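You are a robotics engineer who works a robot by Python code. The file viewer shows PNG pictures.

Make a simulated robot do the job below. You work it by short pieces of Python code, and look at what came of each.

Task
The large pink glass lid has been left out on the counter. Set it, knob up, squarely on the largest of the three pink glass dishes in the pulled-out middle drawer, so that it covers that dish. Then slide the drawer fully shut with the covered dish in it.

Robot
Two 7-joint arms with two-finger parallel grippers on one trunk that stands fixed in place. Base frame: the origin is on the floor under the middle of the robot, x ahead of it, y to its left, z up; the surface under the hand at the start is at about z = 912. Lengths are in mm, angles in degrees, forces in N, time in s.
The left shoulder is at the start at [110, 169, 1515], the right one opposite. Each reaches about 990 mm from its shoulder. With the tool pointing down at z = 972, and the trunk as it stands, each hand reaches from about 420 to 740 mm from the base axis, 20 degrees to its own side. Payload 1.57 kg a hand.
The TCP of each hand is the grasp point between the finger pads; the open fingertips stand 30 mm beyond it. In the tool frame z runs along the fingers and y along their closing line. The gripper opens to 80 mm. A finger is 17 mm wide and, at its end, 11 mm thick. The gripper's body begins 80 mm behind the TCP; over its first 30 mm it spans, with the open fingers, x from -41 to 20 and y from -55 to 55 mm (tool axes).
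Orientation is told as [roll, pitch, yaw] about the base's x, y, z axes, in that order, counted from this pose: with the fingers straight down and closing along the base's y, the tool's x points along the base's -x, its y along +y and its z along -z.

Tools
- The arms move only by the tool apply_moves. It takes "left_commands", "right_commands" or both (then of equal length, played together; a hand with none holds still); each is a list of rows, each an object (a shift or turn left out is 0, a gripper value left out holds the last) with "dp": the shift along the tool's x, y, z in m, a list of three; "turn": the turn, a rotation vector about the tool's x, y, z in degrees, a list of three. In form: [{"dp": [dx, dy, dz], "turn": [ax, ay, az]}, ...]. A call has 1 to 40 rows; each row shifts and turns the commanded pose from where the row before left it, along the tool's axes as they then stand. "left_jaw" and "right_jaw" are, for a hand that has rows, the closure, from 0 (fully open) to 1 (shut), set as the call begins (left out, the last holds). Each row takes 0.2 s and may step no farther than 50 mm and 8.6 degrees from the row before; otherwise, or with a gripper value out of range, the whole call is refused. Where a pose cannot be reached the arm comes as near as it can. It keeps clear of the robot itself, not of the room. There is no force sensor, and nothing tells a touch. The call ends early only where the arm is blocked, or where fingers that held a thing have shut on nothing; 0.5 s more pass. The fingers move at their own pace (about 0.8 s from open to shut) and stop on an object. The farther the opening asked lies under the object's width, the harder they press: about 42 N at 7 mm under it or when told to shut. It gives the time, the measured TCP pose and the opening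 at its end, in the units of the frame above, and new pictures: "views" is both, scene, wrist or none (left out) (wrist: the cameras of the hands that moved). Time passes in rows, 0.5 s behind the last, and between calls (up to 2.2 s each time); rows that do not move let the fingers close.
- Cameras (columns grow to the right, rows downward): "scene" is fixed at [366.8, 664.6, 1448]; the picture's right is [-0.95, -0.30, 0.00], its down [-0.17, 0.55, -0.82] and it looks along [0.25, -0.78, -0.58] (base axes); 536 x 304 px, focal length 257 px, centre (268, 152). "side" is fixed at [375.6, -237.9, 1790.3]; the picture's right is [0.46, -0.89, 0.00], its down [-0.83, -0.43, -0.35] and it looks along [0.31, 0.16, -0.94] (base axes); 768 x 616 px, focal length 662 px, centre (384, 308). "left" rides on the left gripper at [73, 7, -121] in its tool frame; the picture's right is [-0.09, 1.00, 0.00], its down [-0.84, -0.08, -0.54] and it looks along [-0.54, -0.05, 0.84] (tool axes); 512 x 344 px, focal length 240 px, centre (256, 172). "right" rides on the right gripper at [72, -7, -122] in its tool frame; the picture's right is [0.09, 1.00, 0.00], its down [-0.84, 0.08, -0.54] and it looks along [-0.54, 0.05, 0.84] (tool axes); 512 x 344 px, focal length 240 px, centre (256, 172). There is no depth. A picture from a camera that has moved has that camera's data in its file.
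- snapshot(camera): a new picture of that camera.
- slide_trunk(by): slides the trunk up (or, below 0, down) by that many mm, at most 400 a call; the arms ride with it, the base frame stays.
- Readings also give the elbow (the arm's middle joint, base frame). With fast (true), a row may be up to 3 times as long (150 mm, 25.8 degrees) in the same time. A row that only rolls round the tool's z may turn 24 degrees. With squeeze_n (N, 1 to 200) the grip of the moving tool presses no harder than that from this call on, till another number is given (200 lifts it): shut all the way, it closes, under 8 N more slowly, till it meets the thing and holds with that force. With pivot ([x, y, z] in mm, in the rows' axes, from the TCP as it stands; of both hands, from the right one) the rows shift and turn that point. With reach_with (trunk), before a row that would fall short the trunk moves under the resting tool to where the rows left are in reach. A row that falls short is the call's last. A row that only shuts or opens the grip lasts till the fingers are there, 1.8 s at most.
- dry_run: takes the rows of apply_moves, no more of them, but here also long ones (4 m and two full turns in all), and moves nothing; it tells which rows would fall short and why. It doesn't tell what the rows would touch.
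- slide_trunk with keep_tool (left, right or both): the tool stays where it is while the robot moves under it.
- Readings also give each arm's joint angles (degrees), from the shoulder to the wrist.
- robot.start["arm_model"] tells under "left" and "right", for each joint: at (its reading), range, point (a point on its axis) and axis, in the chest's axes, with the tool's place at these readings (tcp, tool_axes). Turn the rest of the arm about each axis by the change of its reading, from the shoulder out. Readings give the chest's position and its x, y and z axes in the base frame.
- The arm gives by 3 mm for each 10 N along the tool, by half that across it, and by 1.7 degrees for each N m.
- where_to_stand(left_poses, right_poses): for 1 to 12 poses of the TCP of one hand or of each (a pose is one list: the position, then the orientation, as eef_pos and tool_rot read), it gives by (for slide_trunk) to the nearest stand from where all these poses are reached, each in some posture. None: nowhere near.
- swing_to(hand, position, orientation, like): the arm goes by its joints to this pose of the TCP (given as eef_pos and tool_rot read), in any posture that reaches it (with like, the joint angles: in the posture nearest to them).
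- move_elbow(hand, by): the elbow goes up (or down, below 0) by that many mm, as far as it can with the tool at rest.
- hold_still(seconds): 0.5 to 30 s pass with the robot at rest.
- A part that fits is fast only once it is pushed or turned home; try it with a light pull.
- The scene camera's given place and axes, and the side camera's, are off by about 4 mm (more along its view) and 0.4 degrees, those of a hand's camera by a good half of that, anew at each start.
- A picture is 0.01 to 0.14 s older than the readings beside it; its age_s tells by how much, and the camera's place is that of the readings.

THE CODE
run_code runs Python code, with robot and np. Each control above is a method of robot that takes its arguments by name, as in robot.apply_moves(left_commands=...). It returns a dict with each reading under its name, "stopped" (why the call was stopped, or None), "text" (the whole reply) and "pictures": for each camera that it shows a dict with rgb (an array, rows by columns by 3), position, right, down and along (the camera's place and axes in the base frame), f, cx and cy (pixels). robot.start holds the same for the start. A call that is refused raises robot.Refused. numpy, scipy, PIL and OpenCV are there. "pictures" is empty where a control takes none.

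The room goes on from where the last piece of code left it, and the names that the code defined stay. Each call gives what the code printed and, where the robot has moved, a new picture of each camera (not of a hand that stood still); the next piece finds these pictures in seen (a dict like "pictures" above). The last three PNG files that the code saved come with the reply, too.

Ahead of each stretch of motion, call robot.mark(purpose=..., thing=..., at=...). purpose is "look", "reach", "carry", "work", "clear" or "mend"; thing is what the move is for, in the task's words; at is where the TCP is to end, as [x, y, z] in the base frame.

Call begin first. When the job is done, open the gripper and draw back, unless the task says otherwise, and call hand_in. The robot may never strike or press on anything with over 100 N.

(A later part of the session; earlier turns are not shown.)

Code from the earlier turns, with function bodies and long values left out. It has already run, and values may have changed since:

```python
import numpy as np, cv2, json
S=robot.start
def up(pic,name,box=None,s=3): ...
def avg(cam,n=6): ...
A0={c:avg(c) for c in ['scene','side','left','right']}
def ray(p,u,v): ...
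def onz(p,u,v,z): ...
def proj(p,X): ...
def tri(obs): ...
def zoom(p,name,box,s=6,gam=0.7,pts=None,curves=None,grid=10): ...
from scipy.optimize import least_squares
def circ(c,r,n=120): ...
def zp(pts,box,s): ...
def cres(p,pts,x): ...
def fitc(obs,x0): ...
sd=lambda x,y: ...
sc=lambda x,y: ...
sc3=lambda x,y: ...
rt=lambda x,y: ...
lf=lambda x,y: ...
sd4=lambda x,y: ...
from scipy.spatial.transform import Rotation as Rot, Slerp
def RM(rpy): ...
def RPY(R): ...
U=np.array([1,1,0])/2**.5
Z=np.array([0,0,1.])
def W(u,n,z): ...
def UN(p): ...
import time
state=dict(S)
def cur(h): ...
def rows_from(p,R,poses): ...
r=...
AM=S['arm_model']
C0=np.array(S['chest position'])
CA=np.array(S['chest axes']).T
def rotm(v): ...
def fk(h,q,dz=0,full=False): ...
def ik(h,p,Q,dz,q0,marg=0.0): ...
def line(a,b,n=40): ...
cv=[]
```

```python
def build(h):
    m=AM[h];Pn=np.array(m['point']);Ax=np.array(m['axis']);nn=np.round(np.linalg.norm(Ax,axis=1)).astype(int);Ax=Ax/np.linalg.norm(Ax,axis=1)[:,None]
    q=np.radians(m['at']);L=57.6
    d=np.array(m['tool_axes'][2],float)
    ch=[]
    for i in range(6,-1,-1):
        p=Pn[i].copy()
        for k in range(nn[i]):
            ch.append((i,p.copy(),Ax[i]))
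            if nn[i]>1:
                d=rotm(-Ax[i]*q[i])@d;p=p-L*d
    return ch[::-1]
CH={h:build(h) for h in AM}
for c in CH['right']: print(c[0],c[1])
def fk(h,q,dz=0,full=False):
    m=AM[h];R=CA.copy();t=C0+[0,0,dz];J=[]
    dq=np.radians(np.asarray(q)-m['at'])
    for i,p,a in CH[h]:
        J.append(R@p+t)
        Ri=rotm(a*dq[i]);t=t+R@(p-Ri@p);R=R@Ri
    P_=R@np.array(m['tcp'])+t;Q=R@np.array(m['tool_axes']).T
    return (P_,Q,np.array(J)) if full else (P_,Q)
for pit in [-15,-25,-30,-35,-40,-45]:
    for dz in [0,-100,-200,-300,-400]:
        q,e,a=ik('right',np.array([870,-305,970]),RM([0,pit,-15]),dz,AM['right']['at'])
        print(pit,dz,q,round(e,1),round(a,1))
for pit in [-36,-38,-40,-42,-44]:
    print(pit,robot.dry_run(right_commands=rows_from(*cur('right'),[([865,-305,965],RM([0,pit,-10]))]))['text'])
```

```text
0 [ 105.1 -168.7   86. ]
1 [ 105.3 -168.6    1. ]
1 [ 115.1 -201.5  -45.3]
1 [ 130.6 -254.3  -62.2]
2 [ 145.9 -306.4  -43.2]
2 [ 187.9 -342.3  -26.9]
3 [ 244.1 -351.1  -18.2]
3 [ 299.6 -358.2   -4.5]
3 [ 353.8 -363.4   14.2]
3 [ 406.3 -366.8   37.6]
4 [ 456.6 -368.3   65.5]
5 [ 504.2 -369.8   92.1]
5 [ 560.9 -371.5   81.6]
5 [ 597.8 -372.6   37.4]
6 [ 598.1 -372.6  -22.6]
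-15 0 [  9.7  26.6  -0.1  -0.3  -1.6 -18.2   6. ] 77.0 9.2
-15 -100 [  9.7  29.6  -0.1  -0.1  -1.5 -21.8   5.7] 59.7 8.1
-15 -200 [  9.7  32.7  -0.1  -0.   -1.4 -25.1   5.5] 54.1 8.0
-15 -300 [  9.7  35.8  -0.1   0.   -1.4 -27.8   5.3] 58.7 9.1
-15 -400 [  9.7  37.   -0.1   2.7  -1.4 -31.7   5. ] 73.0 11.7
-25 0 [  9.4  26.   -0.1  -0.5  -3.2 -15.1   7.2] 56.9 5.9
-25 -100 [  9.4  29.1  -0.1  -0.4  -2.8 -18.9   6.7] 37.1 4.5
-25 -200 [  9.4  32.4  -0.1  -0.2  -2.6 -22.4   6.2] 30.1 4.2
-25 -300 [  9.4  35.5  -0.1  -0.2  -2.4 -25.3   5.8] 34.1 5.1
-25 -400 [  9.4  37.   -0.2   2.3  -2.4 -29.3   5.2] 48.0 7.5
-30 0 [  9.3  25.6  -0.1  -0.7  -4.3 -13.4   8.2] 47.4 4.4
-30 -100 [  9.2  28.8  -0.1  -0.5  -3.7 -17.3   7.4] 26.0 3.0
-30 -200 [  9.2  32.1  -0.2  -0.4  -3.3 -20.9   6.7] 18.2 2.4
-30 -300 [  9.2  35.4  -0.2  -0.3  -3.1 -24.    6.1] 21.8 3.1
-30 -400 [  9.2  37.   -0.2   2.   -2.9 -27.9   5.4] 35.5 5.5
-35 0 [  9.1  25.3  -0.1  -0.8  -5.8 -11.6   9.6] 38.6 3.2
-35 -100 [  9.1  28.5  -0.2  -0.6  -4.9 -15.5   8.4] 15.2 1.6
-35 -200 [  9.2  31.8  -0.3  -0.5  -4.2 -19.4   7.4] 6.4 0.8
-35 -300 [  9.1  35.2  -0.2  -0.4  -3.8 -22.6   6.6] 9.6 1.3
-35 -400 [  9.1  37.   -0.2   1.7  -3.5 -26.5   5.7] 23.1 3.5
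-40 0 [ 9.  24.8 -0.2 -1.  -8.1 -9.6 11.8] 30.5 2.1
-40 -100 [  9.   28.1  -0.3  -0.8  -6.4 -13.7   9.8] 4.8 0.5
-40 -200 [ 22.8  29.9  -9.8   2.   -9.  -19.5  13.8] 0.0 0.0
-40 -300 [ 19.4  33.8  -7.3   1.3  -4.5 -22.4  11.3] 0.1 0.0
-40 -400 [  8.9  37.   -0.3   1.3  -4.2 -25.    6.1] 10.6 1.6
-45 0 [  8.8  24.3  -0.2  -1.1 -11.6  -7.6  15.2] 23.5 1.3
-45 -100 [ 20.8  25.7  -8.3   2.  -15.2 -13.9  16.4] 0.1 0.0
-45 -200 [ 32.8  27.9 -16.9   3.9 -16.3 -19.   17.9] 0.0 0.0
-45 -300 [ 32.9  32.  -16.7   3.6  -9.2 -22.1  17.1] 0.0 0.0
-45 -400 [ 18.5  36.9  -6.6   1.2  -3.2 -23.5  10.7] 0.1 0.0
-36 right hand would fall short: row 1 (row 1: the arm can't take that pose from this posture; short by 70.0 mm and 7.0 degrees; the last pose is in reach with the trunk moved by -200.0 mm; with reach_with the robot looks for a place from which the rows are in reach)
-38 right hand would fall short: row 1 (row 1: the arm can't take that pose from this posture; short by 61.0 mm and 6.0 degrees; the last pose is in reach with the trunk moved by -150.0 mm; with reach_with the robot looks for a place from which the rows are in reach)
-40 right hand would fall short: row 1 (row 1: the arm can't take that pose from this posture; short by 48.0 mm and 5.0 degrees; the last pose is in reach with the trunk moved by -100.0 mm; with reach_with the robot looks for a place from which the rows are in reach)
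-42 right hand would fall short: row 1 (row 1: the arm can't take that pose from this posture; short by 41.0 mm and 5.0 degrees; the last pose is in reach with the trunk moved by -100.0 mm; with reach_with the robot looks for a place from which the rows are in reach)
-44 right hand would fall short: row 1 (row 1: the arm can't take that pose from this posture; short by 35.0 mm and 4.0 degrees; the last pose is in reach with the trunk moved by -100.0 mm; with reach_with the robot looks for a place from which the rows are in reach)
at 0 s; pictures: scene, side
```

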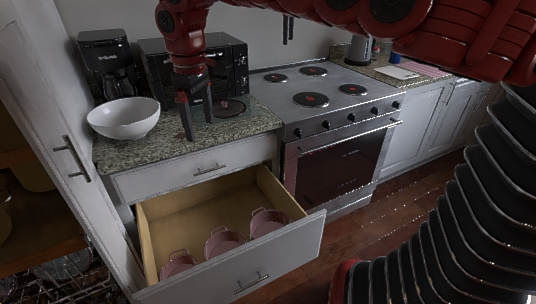

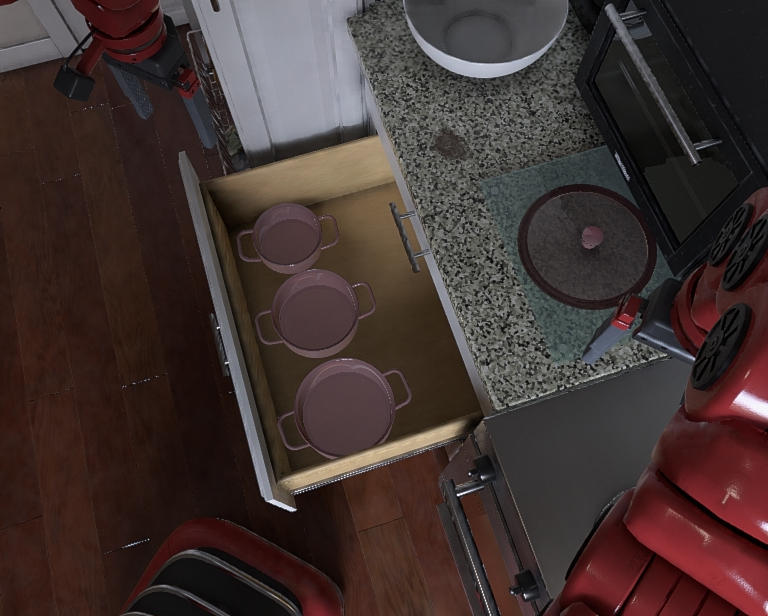

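```python
BOX={'front':([225,268,400],[905,291,704]),'sideR':([248,290,430],[266,700,638]),'sideL':([862,290,430],[880,700,638]),
'counter':([220,627,872],[950,1300,916]),'cab':([220,648,0],[950,1300,872]),'stove':([-560,595,0],[222,1300,928]),
'ovenh':([-540,548,755],[168,600,790]),'toph':([490,610,772],[633,650,794]),'toaster':([260,925,915],[690,1250,1200]),
'toasth':([372,880,1145],[620,930,1165]),'dishes':([470,320,440],[850,570,540]),'pantry':([925,330,0],[1000,1300,2100])}
RAD=[70,85,85,85,75,75,68,68,65,62,58,54,52,52,44]
def spheres(h,q,dz):
    p,Q,J=fk(h,q,dz,True)
    s=[(J[i],RAD[i],'j%d'%i) for i in range(1,15)]
    s+=[(p+Q@[79,-7 if h=='right' else 7,-130],25,'cam'),(p+Q@[0,0,-125],38,'flange')]
    for x in (-41,20):
        for y in (-55,0,55):
            for z in (-80,-110): s.append((p+Q@[x,y,z],0,'body'))
    return s
def clear(h,q,dz,skip=(),B=None):
    best=(1e9,)
    for c,r,nm in spheres(h,q,dz):
        c=UN(c)
        for k,(lo,hi) in (B or BOX).items():
            if k in skip: continue
            d=np.linalg.norm(np.maximum(0,np.maximum(np.array(lo)-c,c-hi)))-r
            if d<best[0]: best=(round(float(d)),nm,k)
    return best
knobD=np.array([572.5,-52,566])
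q0=np.array([20,32,-7,1.5,-5,-21,11.])
for yaw in [-10,10,45,-70,-80,-90,-100,-110]:
    Q=RM([0,-37,yaw]);p=knobD-Q[:,2]*18
    for dz in [-300,-400,-450,-500,-550,-600]:
        out=[]
        for qq in [q0,np.array([-25,25,0,-10,0,-20,0.])]:
            q,e,a=ik('right',p,Q,dz,qq,1)
            out.append(f"{q} {e:.0f} {clear('right',q,dz)}")
        print(yaw,dz,*out)
```

```text
-10 -300 [ 22.5  27.  -35.  -16.  -86.4 -13.3 135.4] 46 (-8, 'j13', 'front') [ -81.9   26.5   35.   -16.  -140.5   -4.3  165.1] 41 (-11, 'j13', 'front')
-10 -400 [ 10.4  34.3 -35.  -16.  -39.5 -11.7 106.1] 85 (-2, 'j13', 'front') [-72.5  33.9  35.  -16.  -95.6  -8.6 101.7] 85 (-6, 'j13', 'front')
-10 -450 [  7.4  36.  -35.  -16.  -30.7 -12.6 100.7] 105 (-9, 'j13', 'front') [-71.8  36.   35.  -16.  -94.  -10.9  96.2] 103 (-10, 'j13', 'front')
-10 -500 [ 10.8  36.  -35.  -12.2 -22.3 -17.6  87.1] 126 (-12, 'j12', 'front') [-77.   36.   35.  -11.3 -65.4 -14.3  66.5] 120 (-4, 'j13', 'front')
-10 -550 [ 20.3  36.  -35.   -4.2 -10.4 -26.7  65.2] 128 (36, 'cam', 'front') [-20.7   9.4  35.   36.   62.3 -38.   72.7] 14 (-16, 'cam', 'sideR')
-10 -600 [-32.1  12.4 -20.1  34.7 -78.1 -38.  -15.3] 0 (-16, 'cam', 'sideR') [-16.4  12.2  35.   36.   71.3 -38.   71.1] 25 (-18, 'cam', 'sideR')
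10 -300 [  37.7   25.5  -35.   -16.  -118.6   -8.9  132.3] 65 (-9, 'cam', 'sideR') [-73.5  25.3  35.  -16.  -40.2   6.5  41.5] 64 (-8, 'cam', 'sideR')
10 -400 [ 23.1  34.3 -35.  -16.  -29.9  -4.2  67.6] 110 (48, 'cam', 'sideR') [-59.8  34.2  35.  -16.  -51.4  -2.1  28.7] 110 (48, 'cam', 'sideR')
10 -450 [ 20.8  36.  -35.  -16.  -12.3  -4.9  53.6] 134 (31, 'body', 'dishes') [-58.8  36.   35.  -16.  -62.2  -3.9  36.4] 133 (30, 'body', 'dishes')
10 -500 [ 28.1  36.  -35.   -9.7   4.8 -14.1  31.3] 148 (44, 'body', 'dishes') [-65.5  36.   35.   -9.7 -27.2 -12.9   3.8] 146 (44, 'body', 'dishes')
10 -550 [ 34.7  36.  -35.   -2.5   8.9 -24.5  25.4] 142 (91, 'body', 'cab') [-12.6  10.   35.   36.   72.2 -34.5  53. ] 10 (-24, 'cam', 'sideR')
10 -600 [-21.8  13.4 -35.   36.  -86.1 -34.3 -45.1] 6 (-22, 'cam', 'sideR') [-11.7  13.6  35.   36.   81.8 -36.6  54.8] 9 (-22, 'cam', 'sideR')
45 -300 [  54.    27.1  -35.   -16.   120.4   -5.  -150.2] 32 (-9, 'cam', 'sideR') [  54.    27.1  -35.   -16.   120.4   -5.  -150.2] 32 (-9, 'cam', 'sideR')
45 -400 [  45.7   34.1  -35.   -16.    94.2  -10.2 -106.9] 74 (-25, 'cam', 'sideR') [  45.7   34.1  -35.   -16.    94.2  -10.2 -106.9] 74 (-25, 'cam', 'sideR')
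45 -450 [  45.2   36.   -35.   -16.    94.   -12.4 -103.1] 93 (-23, 'cam', 'sideR') [  45.2   36.   -35.   -16.    94.   -12.4 -103.1] 93 (-23, 'cam', 'sideR')
45 -500 [ 50.3  36.  -35.  -11.3  67.9 -15.6 -75.2] 109 (-11, 'j11', 'stove') [ 50.3  36.  -35.  -11.3  67.9 -15.6 -75.2] 109 (-11, 'j11', 'stove')
45 -550 [ 53.7  36.  -35.   -5.   48.7 -21.9 -49.2] 113 (-12, 'j11', 'stove') [ -7.4   8.8 -35.   36.  -59.6 -38.  -77.5] 20 (-19, 'j10', 'front')
45 -600 [-11.6  11.5 -35.   36.  -68.2 -38.  -75.7] 33 (-39, 'j10', 'front') [-11.6  11.5 -35.   36.  -68.2 -38.  -75.7] 33 (-39, 'j10', 'front')
-70 -300 [  9.9  20.6 -26.7  -3.1 -56.  -28.3 131.5] 0 (-15, 'cam', 'front') [-70.8  23.6  21.4  -6.  -27.3 -20.3 114.4] 0 (-15, 'cam', 'front')
-70 -400 [ 11.6  32.8 -35.  -10.5 -21.7 -25.2 136.7] 0 (-15, 'cam', 'front') [-87.4  29.2  35.   -7.5 -39.5 -21.2 107.1] 0 (-15, 'cam', 'front')
-70 -450 [  8.9  36.  -35.  -11.  -12.  -25.8 132.1] 10 (-13, 'cam', 'front') [-80.3  36.   35.  -11.3 -63.3 -21.6 117.2] 6 (-14, 'cam', 'front')
-70 -500 [ 11.5  36.  -35.   -7.7 -12.  -30.4 127.3] 23 (-9, 'cam', 'front') [-83.3  36.   35.   -8.1 -58.3 -24.9 107.5] 18 (-11, 'cam', 'front')
-70 -550 [ 13.9  36.  -35.   -4.2 -12.6 -35.  122.4] 31 (-6, 'cam', 'front') [-85.9  36.   35.   -4.8 -55.6 -28.2  98.2] 25 (-8, 'cam', 'front')
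-70 -600 [ 15.8  36.  -35.   -1.5 -14.  -38.  118.1] 41 (-2, 'j13', 'front') [-88.3  25.9  35.    7.1 -28.9 -38.   77.5] 23 (-8, 'cam', 'front')
-80 -300 [-18.   16.4 -11.    7.4 -47.1 -32.9 117.2] 0 (-3, 'cam', 'front') [-56.7  23.1  13.5  -3.5 -26.4 -24.4 121.5] 0 (-3, 'cam', 'front')
-80 -400 [ 10.1  29.6 -30.7  -7.  -27.8 -29.5 139. ] 0 (-3, 'cam', 'front') [-81.1  26.2  29.9  -3.9 -26.9 -26.  109.1] 0 (-3, 'cam', 'front')
-80 -450 [ 14.   33.5 -35.   -7.5 -16.  -30.1 137.1] 0 (-3, 'cam', 'front') [-88.   27.2  34.6  -2.4 -28.8 -28.1 103.4] 0 (-3, 'cam', 'front')
-80 -500 [ 13.2  36.  -35.   -7.   -9.4 -31.8 133.5] 8 (-1, 'cam', 'front') [-82.7  36.   35.   -7.5 -55.5 -26.3 112.2] 3 (-2, 'cam', 'front')
-80 -550 [ 15.3  36.  -35.   -3.8 -10.3 -36.2 129.4] 15 (2, 'cam', 'front') [-85.2  36.   35.   -4.4 -54.  -29.5 104.1] 9 (0, 'cam', 'front')
-80 -600 [ 16.8  36.  -35.   -1.9 -11.9 -38.  126.3] 34 (1, 'j13', 'front') [-88.1  27.4  35.    5.9 -32.6 -38.   85.4] 7 (-1, 'cam', 'front')
-90 -300 [-31.1  21.5  -1.4   0.7 -31.2 -30.  130.2] 3 (12, 'cam', 'front') [-31.3  21.6  -1.3   0.7 -31.1 -30.  130.2] 3 (12, 'cam', 'front')
-90 -400 [  2.6  28.4 -24.1  -5.1 -28.2 -31.6 141.3] 0 (13, 'cam', 'front') [-66.8  27.4  22.2  -4.3 -28.7 -27.9 119.5] 0 (13, 'cam', 'front')
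-90 -450 [  4.9  32.7 -27.3  -7.5 -17.2 -31.1 141.2] 0 (13, 'cam', 'front') [-75.4  28.5  27.9  -2.9 -30.8 -29.9 113.3] 0 (13, 'cam', 'front')
-90 -500 [  8.6  36.  -30.9  -7.6  -8.1 -32.3 138.9] 0 (13, 'cam', 'front') [-80.7  29.3  31.3  -1.  -33.3 -32.2 107.5] 0 (13, 'cam', 'front')
-90 -550 [ 17.1  36.  -35.   -3.3  -7.6 -37.2 136.6] 0 (13, 'cam', 'front') [-83.2  30.1  32.7   1.  -36.5 -34.7 101.9] 0 (13, 'cam', 'front')
-90 -600 [-82.7  29.9  32.    4.  -38.2 -38.   95.2] 0 (13, 'cam', 'front') [-83.3  31.   32.3   3.  -40.6 -37.1  96.4] 0 (13, 'cam', 'front')
-100 -300 [-29.4  21.9  -1.3   0.8 -27.7 -31.  136. ] 14 (27, 'cam', 'front') [-29.5  21.9  -1.3   0.8 -27.6 -31.  136. ] 14 (27, 'cam', 'front')
-100 -400 [-18.4  29.7  -9.   -6.8 -24.7 -30.2 142.6] 0 (33, 'cam', 'front') [-49.5  28.1  12.1  -4.4 -27.2 -30.1 130.5] 0 (33, 'cam', 'front')
-100 -450 [-63.8  27.2  21.1  -0.6 -26.  -33.6 120.3] 0 (33, 'cam', 'front') [-60.3  29.9  19.6  -4.3 -30.9 -31.1 125. ] 0 (33, 'cam', 'front')
-100 -500 [-69.1  27.2  24.6   2.  -27.2 -36.6 113.8] 0 (33, 'cam', 'front') [-67.7  30.8  24.3  -2.5 -34.1 -33.4 118.8] 0 (33, 'cam', 'front')
-100 -550 [-71.5  29.1  26.1   2.4 -32.8 -38.  109.7] 0 (33, 'cam', 'front') [-71.5  31.6  26.4  -0.5 -37.4 -35.9 113. ] 0 (33, 'cam', 'front')
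-100 -600 [-72.4  32.8  26.5   0.9 -42.2 -38.  108.3] 0 (33, 'cam', 'front') [-72.4  32.8  26.5   0.9 -42.2 -38.  108.3] 0 (33, 'cam', 'front')
-110 -300 [-27.5  22.2  -1.2   1.  -24.  -31.9 142.1] 25 (45, 'cam', 'front') [-27.6  22.2  -1.2   1.  -24.  -31.9 142.1] 25 (45, 'cam', 'front')
-110 -400 [-27.6  25.3  -1.4   1.  -24.5 -36.1 138.6] 1 (51, 'j13', 'front') [-27.9  25.4  -1.2   0.9 -24.4 -36.  138.6] 1 (51, 'j13', 'front')
-110 -450 [-15.5  30.6  -9.6  -4.8 -20.4 -34.4 145.5] 0 (51, 'j13', 'front') [-42.6  30.    9.   -4.1 -25.8 -33.5 136.1] 0 (51, 'j13', 'front')
-110 -500 [-55.8  28.4  17.3   1.1 -26.9 -38.  124.8] 0 (51, 'j13', 'front') [-50.1  32.5  14.3  -5.1 -30.8 -34.  132.8] 0 (51, 'j13', 'front')
-110 -550 [-58.9  31.7  19.5  -0.6 -33.5 -38.  123.1] 0 (51, 'j13', 'front') [-56.9  33.6  18.6  -3.3 -35.3 -36.3 127. ] 0 (51, 'j13', 'front')
-110 -600 [-58.5  35.4  19.4  -2.9 -40.  -38.  123.9] 0 (51, 'j13', 'front') [-58.5  35.4  19.4  -2.9 -40.  -38.  123.9] 0 (51, 'j13', 'front')
at 0 s; pictures: none, as the robot has not moved
```

```python
def Bshift(s):
    B=dict(BOX)
    for k in ['front','sideR','sideL','dishes']:
        B[k]=(np.array(BOX[k][0])+[0,s,0],np.array(BOX[k][1])+[0,s,0])
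    return B
qL0=np.array(AM['left']['at'])
for dz in [-400]:
  for u,z in [(560,620),(560,580)]:
    for pit,yaw in [(-35,-30),(-40,-20),(-45,-20),(-50,-10),(-45,0),(-55,0),(-45,-45),(-35,-45)]:
        Q=RM([0,pit,yaw]);q=qL0;out=[]
        for n in [230,270,400,550,655]:
            p=W(u,n,z)-Q[:,2]*30
            q,e,a=ik('left',p,Q,dz,q,1)
            out.append(f"{e:.0f} {clear('left',q,dz,B=Bshift(max(0,n-270)))}")
            if n==230: qs=q
        print(dz,u,z,pit,yaw,*out,'\n   ',qs,q)
```

```text
-400 560 620 -35 -30 100 (47, 'body', 'front') 94 (0, 'body', 'front') 57 (2, 'body', 'front') 0 (32, 'body', 'front') 20 (14, 'body', 'toph') 
    [  71.8   36.   -35.   -16.    89.1  -15.  -108.6] [-14.5  27.7   0.3  -0.7  12.6 -15.  -22. ]
-400 560 620 -40 -20 114 (41, 'body', 'front') 111 (0, 'body', 'front') 80 (0, 'body', 'front') 0 (29, 'body', 'front') 5 (10, 'body', 'cab') 
    [  72.3   36.   -35.   -16.    94.3  -14.4 -105.8] [-16.6  27.2  -0.1  -0.9   3.5 -12.6  -5.3]
-400 560 620 -45 -20 114 (60, 'body', 'front') 111 (3, 'body', 'front') 82 (0, 'body', 'front') 2 (29, 'body', 'front') 0 (14, 'body', 'cab') 
    [  77.2   34.7  -35.   -16.    99.8  -15.3 -117.3] [-5.8 28.8 -7.4 -4.7 -2.5 -7.5  2. ]
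-400 560 620 -50 -10 136 (70, 'body', 'front') 136 (5, 'body', 'front') 100 (-9, 'flange', 'front') 7 (16, 'body', 'front') 0 (9, 'body', 'cab') 
    [  85.3   30.   -35.   -16.   113.4  -13.8 -137.8] [  -9.8   30.2   -7.7   -8.3  125.8    4.7 -116.6]
-400 560 620 -45 0 160 (0, 'body', 'front') 155 (-38, 'flange', 'front') 95 (-37, 'flange', 'front') 0 (23, 'body', 'front') 4 (0, 'body', 'cab') 
    [ 66.2  35.2 -35.  -16.  103.7  -8.8 -94.9] [ -22.6   26.7   -0.8   -1.1  150.9   12.2 -138.7]
-400 560 620 -55 0 146 (45, 'body', 'front') 145 (0, 'body', 'front') 92 (-16, 'flange', 'front') 0 (14, 'body', 'front') 0 (1, 'body', 'cab') 
    [ 140.     9.   -35.   -16.    76.5   -3.4 -166.4] [ 140.   -22.5   -9.6   -2.9  -26.5   10.5 -137.8]
-400 560 620 -45 -45 62 (77, 'body', 'front') 59 (33, 'body', 'front') 36 (30, 'body', 'front') 0 (52, 'body', 'front') 16 (44, 'body', 'toph') 
    [  78.2   36.   -35.   -16.    91.8  -19.5 -128. ] [ -9.5  26.7   0.8  -1.   38.  -14.3 -57.2]
-400 560 620 -35 -45 73 (50, 'body', 'front') 68 (4, 'body', 'front') 34 (12, 'body', 'front') 0 (40, 'body', 'front') 31 (33, 'body', 'toph') 
    [  74.9   36.   -35.   -13.7   75.1  -17.9 -106.8] [-11.4  27.7   0.7  -0.6  24.3 -16.6 -44.8]
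-400 560 580 -35 -30 81 (39, 'body', 'front') 76 (0, 'body', 'front') 42 (0, 'body', 'front') 0 (12, 'body', 'front') 29 (33, 'body', 'cab') 
    [  69.8   36.   -35.   -16.    85.7  -13.9 -104.1] [-14.6  26.4   0.3  -0.7  13.5 -13.4 -23.2]
-400 560 580 -40 -20 102 (42, 'body', 'front') 97 (0, 'body', 'front') 57 (0, 'body', 'front') 0 (10, 'body', 'front') 15 (19, 'body', 'cab') 
    [  73.9   33.7  -35.   -16.    95.5  -12.3 -111.9] [-16.8  25.9   0.1  -0.9   4.  -10.9  -5.9]
-400 560 580 -45 -20 102 (64, 'body', 'front') 99 (9, 'body', 'front') 65 (0, 'body', 'front') 0 (19, 'body', 'front') 13 (23, 'body', 'cab') 
    [  81.2   31.2  -35.   -16.   102.9  -12.9 -129.3] [  -0.5   26.   -11.2   -2.8  163.     7.4 -165.9]
-400 560 580 -50 -10 119 (71, 'body', 'front') 120 (12, 'body', 'front') 78 (0, 'body', 'front') 0 (14, 'body', 'front') 0 (9, 'body', 'cab') 
    [  94.1   25.   -35.   -16.   118.   -11.7 -158. ] [ -23.4   25.2    1.8   -2.2  157.8    6.2 -151.8]
-400 560 580 -45 0 149 (19, 'body', 'front') 145 (-21, 'flange', 'front') 76 (-26, 'flange', 'front') 0 (0, 'body', 'front') 15 (4, 'body', 'cab') 
    [  75.9   29.1  -35.   -16.   133.4   -7.7 -142.4] [ -22.6   25.3   -0.6   -1.1  148.2   10.7 -135.5]
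-400 560 580 -55 0 124 (49, 'body', 'front') 123 (0, 'body', 'front') 70 (0, 'body', 'front') 0 (6, 'body', 'front') 28 (40, 'body', 'cab') 
    [ 140.     9.1  -35.   -16.  -109.7    2.1   20.3] [ 124.2  -23.   -21.7    2.3 -163.    -3.4    3.1]
-400 560 580 -45 -45 50 (79, 'body', 'front') 46 (34, 'body', 'front') 19 (36, 'body', 'front') 0 (47, 'body', 'front') 27 (63, 'body', 'cab') 
    [  79.5   34.1  -35.   -16.    90.5  -17.4 -131.1] [ -9.7  25.4   0.8  -1.   40.7 -12.9 -60.6]
-400 560 580 -35 -45 57 (53, 'body', 'front') 52 (11, 'body', 'front') 20 (16, 'body', 'front') 0 (28, 'body', 'front') 40 (57, 'body', 'cab') 
    [  71.7   36.   -35.   -16.    83.9  -16.  -116.8] [-11.6  26.4   0.6  -0.7  25.6 -15.1 -46.7]
at 0 s; pictures: none, as the robot has not moved
```

```python
t=time.time()
dz=-400
for u,z in [(560,650),(640,660),(700,660)]:
    for (p0,y0,p1,y1) in [(-35,-75,-50,-35),(-35,-90,-50,-45),(-50,-80,-55,-45),(-60,-70,-60,-45),(-60,-60,-60,-60),(-60,-85,-60,-45)]:
        q=qL0;out=[]
        for n in [220,270,400,550,655]:
            s=np.clip((n-270)/385,0,1)
            Q=RM([0,p0+s*(p1-p0),y0+s*(y1-y0)])
            p=W(u,n,z)-Q[:,2]*30
            q,e,a=ik('left',p,Q,dz,q,1)
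            out.append(f"{e:.0f} {clear('left',q,dz,B=Bshift(max(0,n-270)))}")
            if n==220: qs=q
        print(dz,u,z,(p0,y0,p1,y1),*out,'\n   ',qs,q)
print('right')
for u,z in [(400,640),(450,640),(500,640)]:
    for (p0,y0) in [(-37,-45),(-45,-45),(-45,-65),(-55,-45)]:
        q=np.array([-18.4,29.7,-9,-6.8,-24.7,-30.2,142.6]);out=[]
        for n in [220,270,400,550,655]:
            Q=RM([0,p0,y0])
            p=W(u,n,z)-Q[:,2]*30
            q,e,a=ik('right',p,Q,dz,q,1)
            out.append(f"{e:.0f} {clear('right',q,dz,B=Bshift(max(0,n-270)))}")
            if n==220: qs=q
        print(dz,u,z,(p0,y0),*out,'\n   ',qs,q)
print(time.time()-t)
```

```text
-400 560 650 (-35, -75, -50, -35) 33 (55, 'body', 'front') 25 (30, 'body', 'front') 14 (51, 'body', 'front') 0 (70, 'body', 'front') 0 (20, 'body', 'toph') 
    [  79.    36.   -35.    -8.7   57.1  -25.2 -109.4] [  1.4  30.7  -8.4  -7.2  47.1  -7.  -57.6]
-400 560 650 (-35, -90, -50, -45) 12 (60, 'body', 'front') 3 (27, 'body', 'front') 0 (49, 'body', 'front') 0 (63, 'body', 'front') 4 (25, 'body', 'toph') 
    [  77.7   36.   -35.    -7.7   52.7  -27.2 -116.4] [ -8.2  27.1   0.9  -1.1  44.5 -14.3 -62.5]
-400 560 650 (-50, -80, -55, -45) 2 (79, 'body', 'front') 0 (46, 'body', 'front') 0 (57, 'body', 'front') 0 (68, 'body', 'front') 0 (33, 'body', 'toph') 
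    [  82.9   36.   -35.   -11.    69.5  -26.3 -127.3] [ -3.5  27.3  -1.6  -2.7  56.1 -12.4 -74.6]
-400 560 650 (-60, -70, -60, -45) 2 (99, 'body', 'front') 0 (56, 'body', 'front') 0 (65, 'body', 'front') 0 (75, 'body', 'front') 0 (43, 'body', 'toph') 
    [  85.1   36.   -35.   -14.3   84.2  -26.  -138.5] [  0.4  27.8  -3.7  -4.9  73.5 -11.1 -92.7]
-400 560 650 (-60, -60, -60, -60) 21 (107, 'body', 'front') 19 (57, 'body', 'front') 2 (66, 'body', 'front') 0 (67, 'body', 'front') 29 (43, 'body', 'toph') 
    [  85.    36.   -35.   -16.    92.2  -25.1 -142.3] [ -3.5  26.1   1.6  -1.3  65.5 -17.4 -90.8]
-400 560 650 (-60, -85, -60, -45) 0 (79, 'body', 'front') 0 (42, 'body', 'front') 0 (54, 'body', 'front') 0 (71, 'body', 'front') 0 (43, 'body', 'toph') 
    [  84.9   21.7  -27.7    1.9   35.1  -35.8 -109.1] [  4.3  24.5  -6.1   0.5  55.2 -12.4 -73.1]
-400 640 660 (-35, -75, -50, -35) 0 (83, 'body', 'front') 0 (52, 'body', 'front') 0 (70, 'body', 'front') 0 (78, 'body', 'front') 25 (22, 'body', 'toph') 
    [ 84.1  26.8 -32.8   1.5  26.3 -31.4 -92.1] [ -5.8  27.5   0.7  -1.2  38.8 -12.2 -52.8]
-400 640 660 (-35, -90, -50, -45) 0 (74, 'body', 'front') 0 (38, 'body', 'front') 0 (53, 'body', 'front') 14 (81, 'body', 'front') 40 (42, 'body', 'toph') 
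    [  64.6   27.8  -21.3    1.9   28.8  -34.9 -107.1] [ -3.5  27.6   1.   -1.1  45.8 -14.5 -65.9]
-400 640 660 (-50, -80, -55, -45) 0 (86, 'body', 'front') 0 (47, 'body', 'front') 0 (65, 'body', 'front') 5 (79, 'body', 'front') 36 (47, 'body', 'toph') 
    [  66.4   25.1  -17.5    2.7   39.2  -35.3 -105.7] [ -2.7  27.    1.1  -1.3  54.5 -13.9 -73.8]
-400 640 660 (-60, -70, -60, -45) 0 (104, 'body', 'front') 0 (63, 'body', 'front') 0 (71, 'body', 'front') 0 (81, 'body', 'front') 34 (53, 'body', 'toph') 
    [  78.3   21.9  -21.6    3.6   41.7  -34.1 -101.8] [ -2.   26.4   1.2  -1.4  64.1 -13.4 -82.6]
-400 640 660 (-60, -60, -60, -60) 0 (116, 'body', 'front') 0 (73, 'body', 'front') 0 (73, 'body', 'front') 18 (87, 'body', 'front') 64 (69, 'body', 'toph') 
    [100.5  20.  -33.8   1.4  32.1 -29.8 -96.7] [  0.7  26.7   1.5  -1.3  64.2 -17.5 -90.8]
-400 640 660 (-60, -85, -60, -45) 10 (88, 'body', 'front') 14 (49, 'body', 'front') 3 (64, 'body', 'front') 9 (83, 'body', 'front') 34 (53, 'body', 'toph') 
    [  38.9   26.5    2.2   -0.2   49.5  -38.  -121.6] [ -2.   26.4   1.2  -1.4  64.1 -13.4 -82.6]
-400 700 660 (-35, -75, -50, -35) 0 (83, 'body', 'front') 0 (52, 'body', 'front') 4 (71, 'body', 'front') 23 (90, 'body', 'front') 57 (43, 'body', 'toph') 
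    [  55.2   28.   -13.2    1.8   31.7  -33.2 -100.6] [ -2.4  27.6   0.8  -1.2  41.1 -12.  -56.7]
-400 700 660 (-35, -90, -50, -45) 14 (81, 'body', 'front') 21 (49, 'body', 'front') 28 (72, 'body', 'front') 44 (101, 'body', 'front') 71 (60, 'body', 'toph') 
    [  31.7   29.3    1.6    0.6   29.9  -35.7 -119.7] [ -0.4  27.7   1.   -1.2  46.9 -14.3 -68.5]
-400 700 660 (-50, -80, -55, -45) 19 (94, 'body', 'front') 23 (58, 'body', 'front') 21 (77, 'body', 'front') 37 (102, 'body', 'front') 68 (64, 'body', 'toph') 
    [  37.5   27.8    2.3    0.1   44.   -35.6 -116.5] [  0.3  27.2   1.1  -1.3  55.1 -13.7 -75.7]
-400 700 660 (-60, -70, -60, -45) 11 (107, 'body', 'front') 13 (70, 'body', 'front') 11 (78, 'body', 'front') 31 (103, 'body', 'front') 66 (69, 'body', 'toph') 
    [  41.4   26.3    2.5   -0.2   54.6  -34.8 -114.5] [  1.   26.7   1.2  -1.5  63.9 -13.4 -83.5]
-400 700 660 (-60, -60, -60, -60) 0 (116, 'body', 'front') 0 (73, 'body', 'front') 8 (77, 'body', 'front') 50 (110, 'body', 'front') 95 (90, 'body', 'toph') 
    [ 68.3  22.9 -14.4   3.4  48.9 -32.  -99.7] [  3.3  27.    1.5  -1.3  63.8 -17.1 -91.4]
-400 700 660 (-60, -85, -60, -45) 43 (101, 'body', 'front') 47 (61, 'body', 'front') 35 (83, 'body', 'front') 40 (107, 'body', 'front') 66 (69, 'body', 'toph') 
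    [  39.3   27.     2.5    0.    49.6  -36.9 -120.5] [  1.   26.7   1.2  -1.5  63.9 -13.4 -83.5]
right
-400 400 640 (-37, -45) 30 (96, 'body', 'front') 38 (47, 'body', 'front') 45 (35, 'body', 'front') 28 (39, 'body', 'front') 0 (26, 'body', 'cab') 
    [-19.7  36.  -35.   -9.3  -9.5 -29.7 133.3] [ 31.4  36.  -34.   -9.2 -24.1 -18.8  94.3]
-400 400 640 (-45, -45) 18 (108, 'body', 'front') 26 (59, 'body', 'front') 37 (50, 'body', 'front') 26 (46, 'body', 'front') 1 (41, 'body', 'cab') 
    [-24.6  36.  -35.  -10.7 -13.4 -29.9 138.6] [ 28.2  36.  -35.  -10.9 -35.  -18.3 107.4]
-400 400 640 (-45, -65) 0 (86, 'body', 'front') 0 (50, 'body', 'front') 1 (49, 'body', 'front') 0 (50, 'body', 'front') 0 (15, 'body', 'toph') 
    [-33.   35.2 -24.8 -10.5 -13.7 -31.8 145.9] [  4.5  31.1 -16.9  -6.3 -44.4 -25.6 108.6]
-400 400 640 (-55, -45) 0 (119, 'body', 'front') 8 (72, 'body', 'front') 21 (68, 'body', 'front') 16 (65, 'body', 'front') 0 (54, 'body', 'toph') 
    [-29.6  35.7 -35.  -12.1 -17.9 -30.5 144. ] [ 17.9  35.8 -32.1 -14.4 -51.5 -18.  126.8]
-400 450 640 (-37, -45) 5 (95, 'body', 'front') 12 (54, 'body', 'front') 18 (49, 'body', 'front') 0 (58, 'body', 'front') 0 (7, 'body', 'toph') 
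    [-16.8  36.  -35.   -8.2 -11.5 -29.4 130.3] [ 14.8  32.6 -22.2  -6.7 -34.5 -20.8  89.5]
-400 450 640 (-45, -45) 0 (106, 'body', 'front') 2 (63, 'body', 'front') 11 (59, 'body', 'front') 0 (63, 'body', 'front') 0 (25, 'body', 'toph') 
    [-25.9  35.4 -31.6  -9.8 -18.9 -29.6 134.8] [ 12.9  32.8 -23.5  -8.7 -45.1 -20.1 102.3]
-400 450 640 (-45, -65) 0 (86, 'body', 'front') 0 (50, 'body', 'front') 0 (50, 'body', 'front') 0 (50, 'body', 'front') 13 (9, 'body', 'toph') 
    [-47.1  30.9 -11.9  -4.9 -29.9 -35.2 136. ] [-18.8  27.5  -1.9  -0.4 -46.  -26.7  94.8]
-400 450 640 (-55, -45) 0 (119, 'body', 'front') 0 (72, 'body', 'front') 0 (72, 'body', 'front') 0 (72, 'body', 'front') 0 (41, 'body', 'toph') 
    [-39.2  32.6 -23.6  -9.8 -34.  -31.9 138.3] [  5.9  32.4 -21.3 -10.9 -60.5 -20.2 118.1]
-400 500 640 (-37, -45) 0 (95, 'body', 'front') 0 (58, 'body', 'front') 0 (58, 'body', 'front') 0 (58, 'body', 'front') 5 (9, 'body', 'toph') 
    [-31.   34.  -22.9  -7.9 -22.9 -29.  125.2] [-16.6  28.2  -1.4  -0.4 -35.7 -22.8  73.2]
-400 500 640 (-45, -45) 0 (106, 'body', 'front') 0 (63, 'body', 'front') 0 (63, 'body', 'front') 0 (63, 'body', 'front') 0 (25, 'body', 'toph') 
    [-40.7  32.1 -17.9  -7.1 -33.9 -30.9 127. ] [-17.8  27.7  -2.5  -1.2 -46.4 -22.1  82.6]
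-400 500 640 (-45, -65) 19 (86, 'body', 'front') 13 (53, 'body', 'front') 6 (52, 'body', 'front') 18 (59, 'body', 'front') 40 (12, 'body', 'toph') 
    [-60.3  27.8  -2.1   0.5 -36.7 -36.6 123.4] [-20.4  27.7  -1.8  -0.4 -45.7 -25.7  95.4]
-400 500 640 (-55, -45) 0 (119, 'body', 'front') 0 (72, 'body', 'front') 0 (72, 'body', 'front') 0 (72, 'body', 'front') 0 (41, 'body', 'toph') 
    [-55.5  28.4  -9.5  -3.8 -47.9 -33.7 123.9] [-18.1  27.4  -4.4  -3.1 -61.1 -21.5  97.4]
6.528105020523071
at 0 s; pictures: none, as the robot has not moved
```

```python
def upd(r,pr=True):
    state.update({k:v for k,v in r.items() if k!='pictures'})
    if pr: print(r['text'])
    return r
def ease(n):
    s=np.arange(1,n+1)/n
    return s*s*(3-2*s)
def slerp(A,B,s): return A@rotm(Rot.from_matrix(A.T@B).as_rotvec()*s)
def lin(p,R,q,Q,n): return [(p+(q-p)*s,slerp(R,Q,s)) for s in ease(n)]
def DZ(): return state['chest position'][2]-C0[2]
robot.mark(purpose='reach',thing='large pink glass lid',at=[607,-374,1017])
r=upd(robot.slide_trunk(by=-230))
Qg=RM([0,-37.5,-10]);knob=np.array([877,-307.5,954.])
pre=knob-Qg[:,2]*78
pl,Rl=cur('left');ax=np.array([110,169,0.])
n=18
Lp=[(ax+rotm(Z*np.radians(50)*s)@(pl-ax),rotm(Z*np.radians(50)*s)@Rl) for s in ease(n)]
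Rp=lin(*cur('right'),pre,Qg,n)
print(robot.dry_run(left_commands=rows_from(pl,Rl,Lp+[Lp[-1]]),right_commands=rows_from(*cur('right'),Rp+[(knob-Qg[:,2]*15,Qg)]))['text'])
```

```text
time: 3.4
left_eef_pos: [685.2, 195.8, 924.9]
left_tool_rot: [0.1, 0.0, 0.1]
left_width: 80.1
left_joint angles: [42.8, 35.9, -26.9, -1.0, 14.3, -32.1, 11.3]
left_elbow: [488.1, 232.6, 1204.1]
right_eef_pos: [605.7, -373.5, 1018.0]
right_tool_rot: [0.1, 0.1, 0.0]
right_width: 79.9
right_joint angles: [73.3, 36.5, -31.6, 5.3, 19.9, -39.6, -1.8]
right_elbow: [414.4, -369.6, 1238.4]
trunk travel left (down, up): [-599.0, 291.0]
chest position: [4.5, -0.4, 1199.0]
chest axes: [[1.0, 0.0, -0.0033], [0.0, 1.0, 0.0005], [0.0033, -0.0005, 1.0]]
every row is in reach
at 3 s; pictures: scene, right, left, side
```

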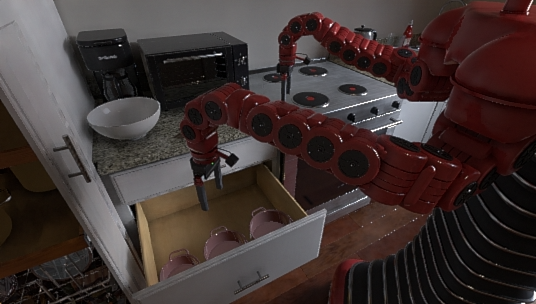

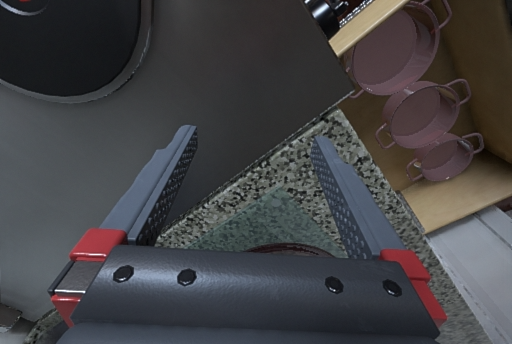

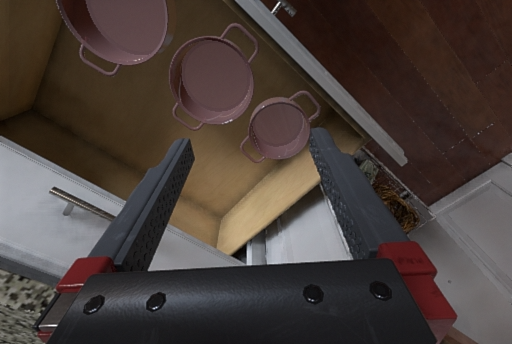

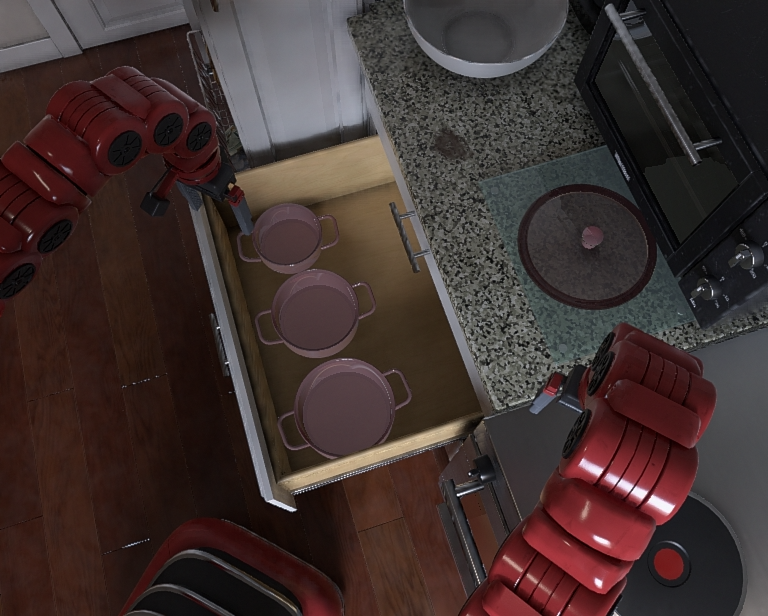

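```python
A1={c:avg(c,4) for c in ['scene','side','left','right']}
X,e=tri([(A0['side'],217,10),(A0['scene'],88.5,181.5)]);print(UN(X),e)
for a in [(190,0),(250,165)]:
    o,d=ray(A0['side'],*a)
    for u in (930,960): print(UN(o+d*(u-o@U)/(d@U)))
for a in [(0,79),(125,298)]:
    o,d=ray(A0['scene'],*a)
    for u in (930,960): print(UN(o+d*(u-o@U)/(d@U)))
dish=np.array([572.5,-52.2,530.9])
zoom(A1['left'],'a.png',(20,0,200,110),7,curves=[circ(dish,97)])
zoom(A1['right'],'b.png',(310,0,480,130),7,curves=[circ(dish,97)])
zoom(A1['scene'],'c.png',(190,80,270,130),14,grid=5)
```

```text
[ 904.2  428.2 1012.2] [array([-0.1, -1.6]), array([0.9, 0.4])]
[ 930.   393.1 1014.6]
[960.  391.7 986.6]
[930.  397.1 558.9]
[960.  395.7 514.5]
[ 930.   364.3 1301. ]
[ 960.   450.2 1279. ]
[930.  307.6 666.9]
[960.  385.  550.2]
at 3 s; pictures: a.png, b.png, c.png
```

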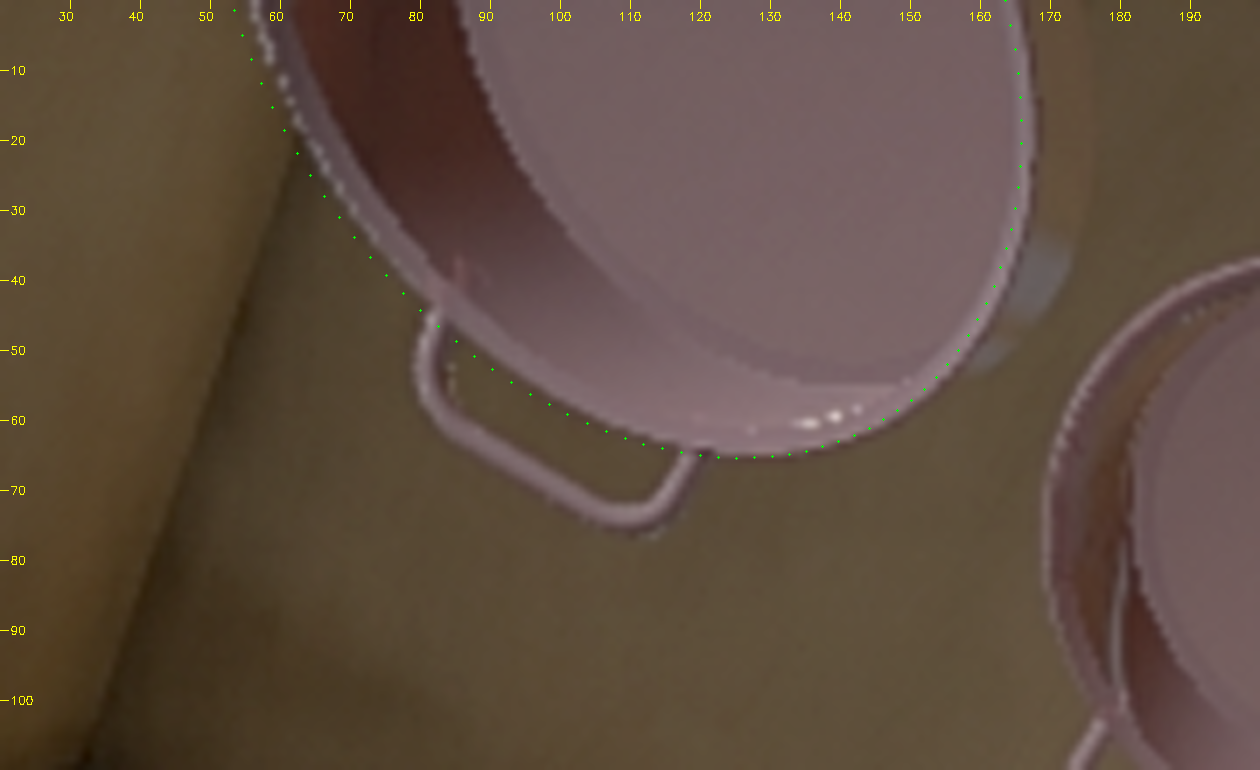

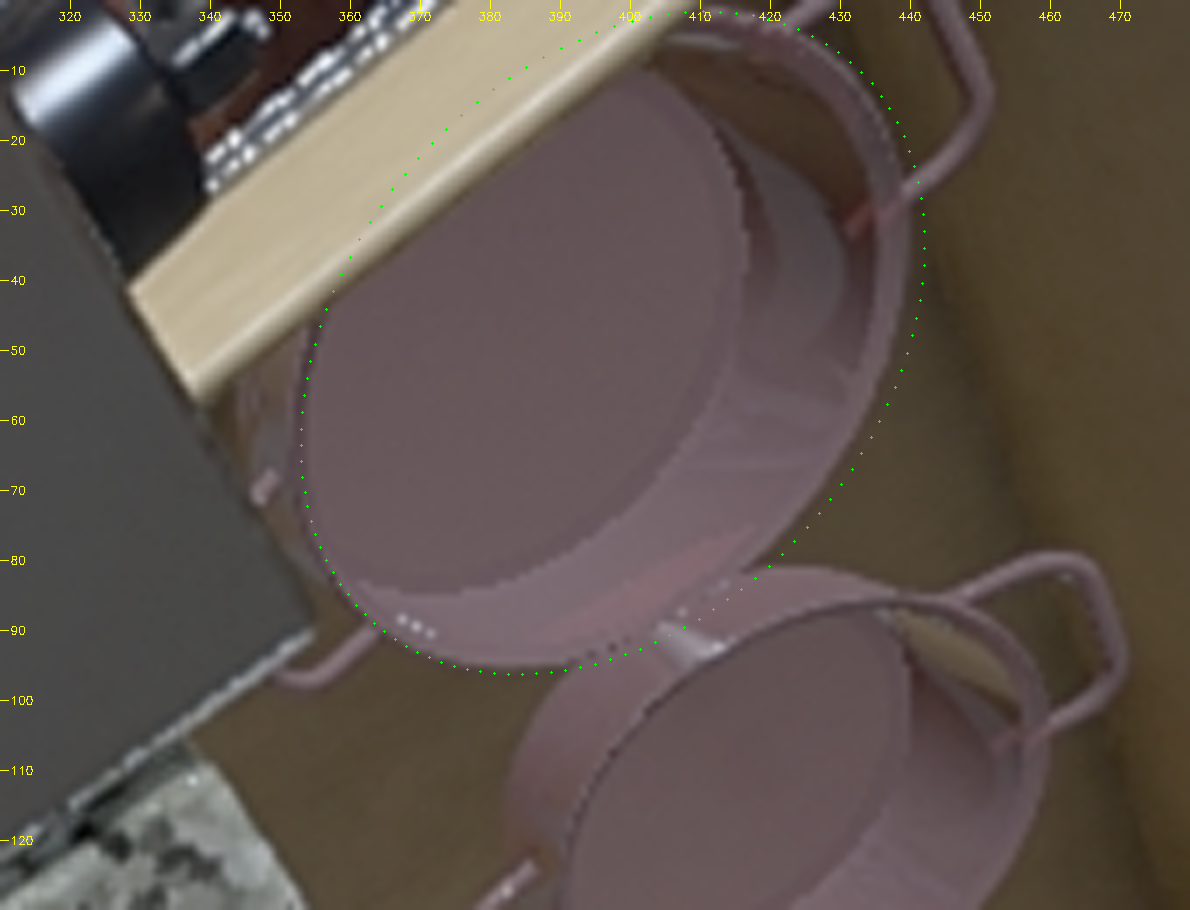

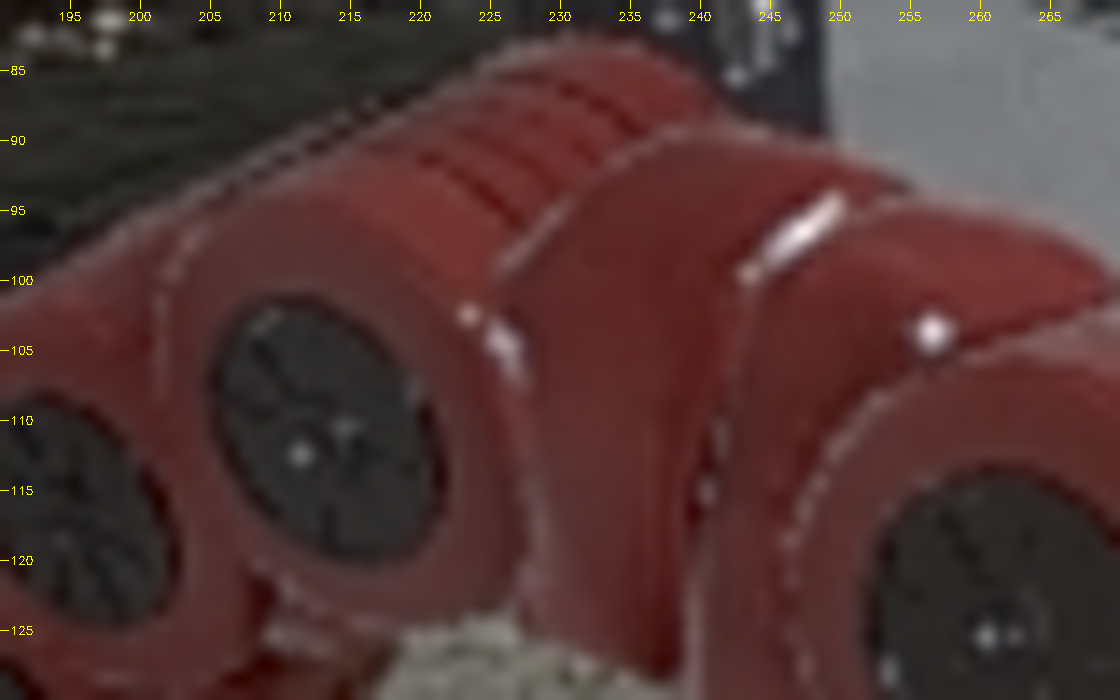

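```python
robot.mark(purpose='reach',thing='large pink glass lid',at=pre.tolist())
r=upd(robot.apply_moves(left_commands=rows_from(pl,Rl,Lp),right_commands=rows_from(*cur('right'),Rp),right_jaw=0.25))
A2={c:avg(c,5) for c in ['scene','side','right']}
cv=[circ(knob+[0,0,2],15.5,30),circ([876.5,-308,928],99)]
zoom(A2['right'],'a.png',(130,40,400,260),5,curves=cv)
zoom(A2['scene'],'b.png',(190,70,280,130),14,grid=5,curves=cv)
```

```text
time: 8.3
left_eef_pos: [456.7, 629.5, 923.4]
left_tool_rot: [0.0, 0.2, 50.4]
left_width: 80.1
left_joint angles: [93.3, 33.5, -26.6, 1.7, 8.9, -34.3, 11.6]
left_elbow: [299.3, 506.7, 1185.5]
right_eef_pos: [829.5, -300.6, 1016.0]
right_tool_rot: [-0.3, -37.5, -9.8]
right_width: 60.2
right_joint angles: [45.2, 31.4, -23.5, 5.1, -4.8, -25.4, 12.3]
right_elbow: [488.3, -278.4, 1171.9]
left joints allow a turn about the tool's z of: [180.0, -160.0]
right joints allow a turn about the tool's z of: [170.0, -180.0]
trunk travel left (down, up): [-599.0, 291.0]
chest position: [3.3, 1.4, 1198.6]
chest axes: [[1.0, 0.0, -0.0027], [0.0, 1.0, -0.0007], [0.0027, 0.0007, 1.0]]
at 8 s; pictures: scene, right, left, side, a.png, b.png
```

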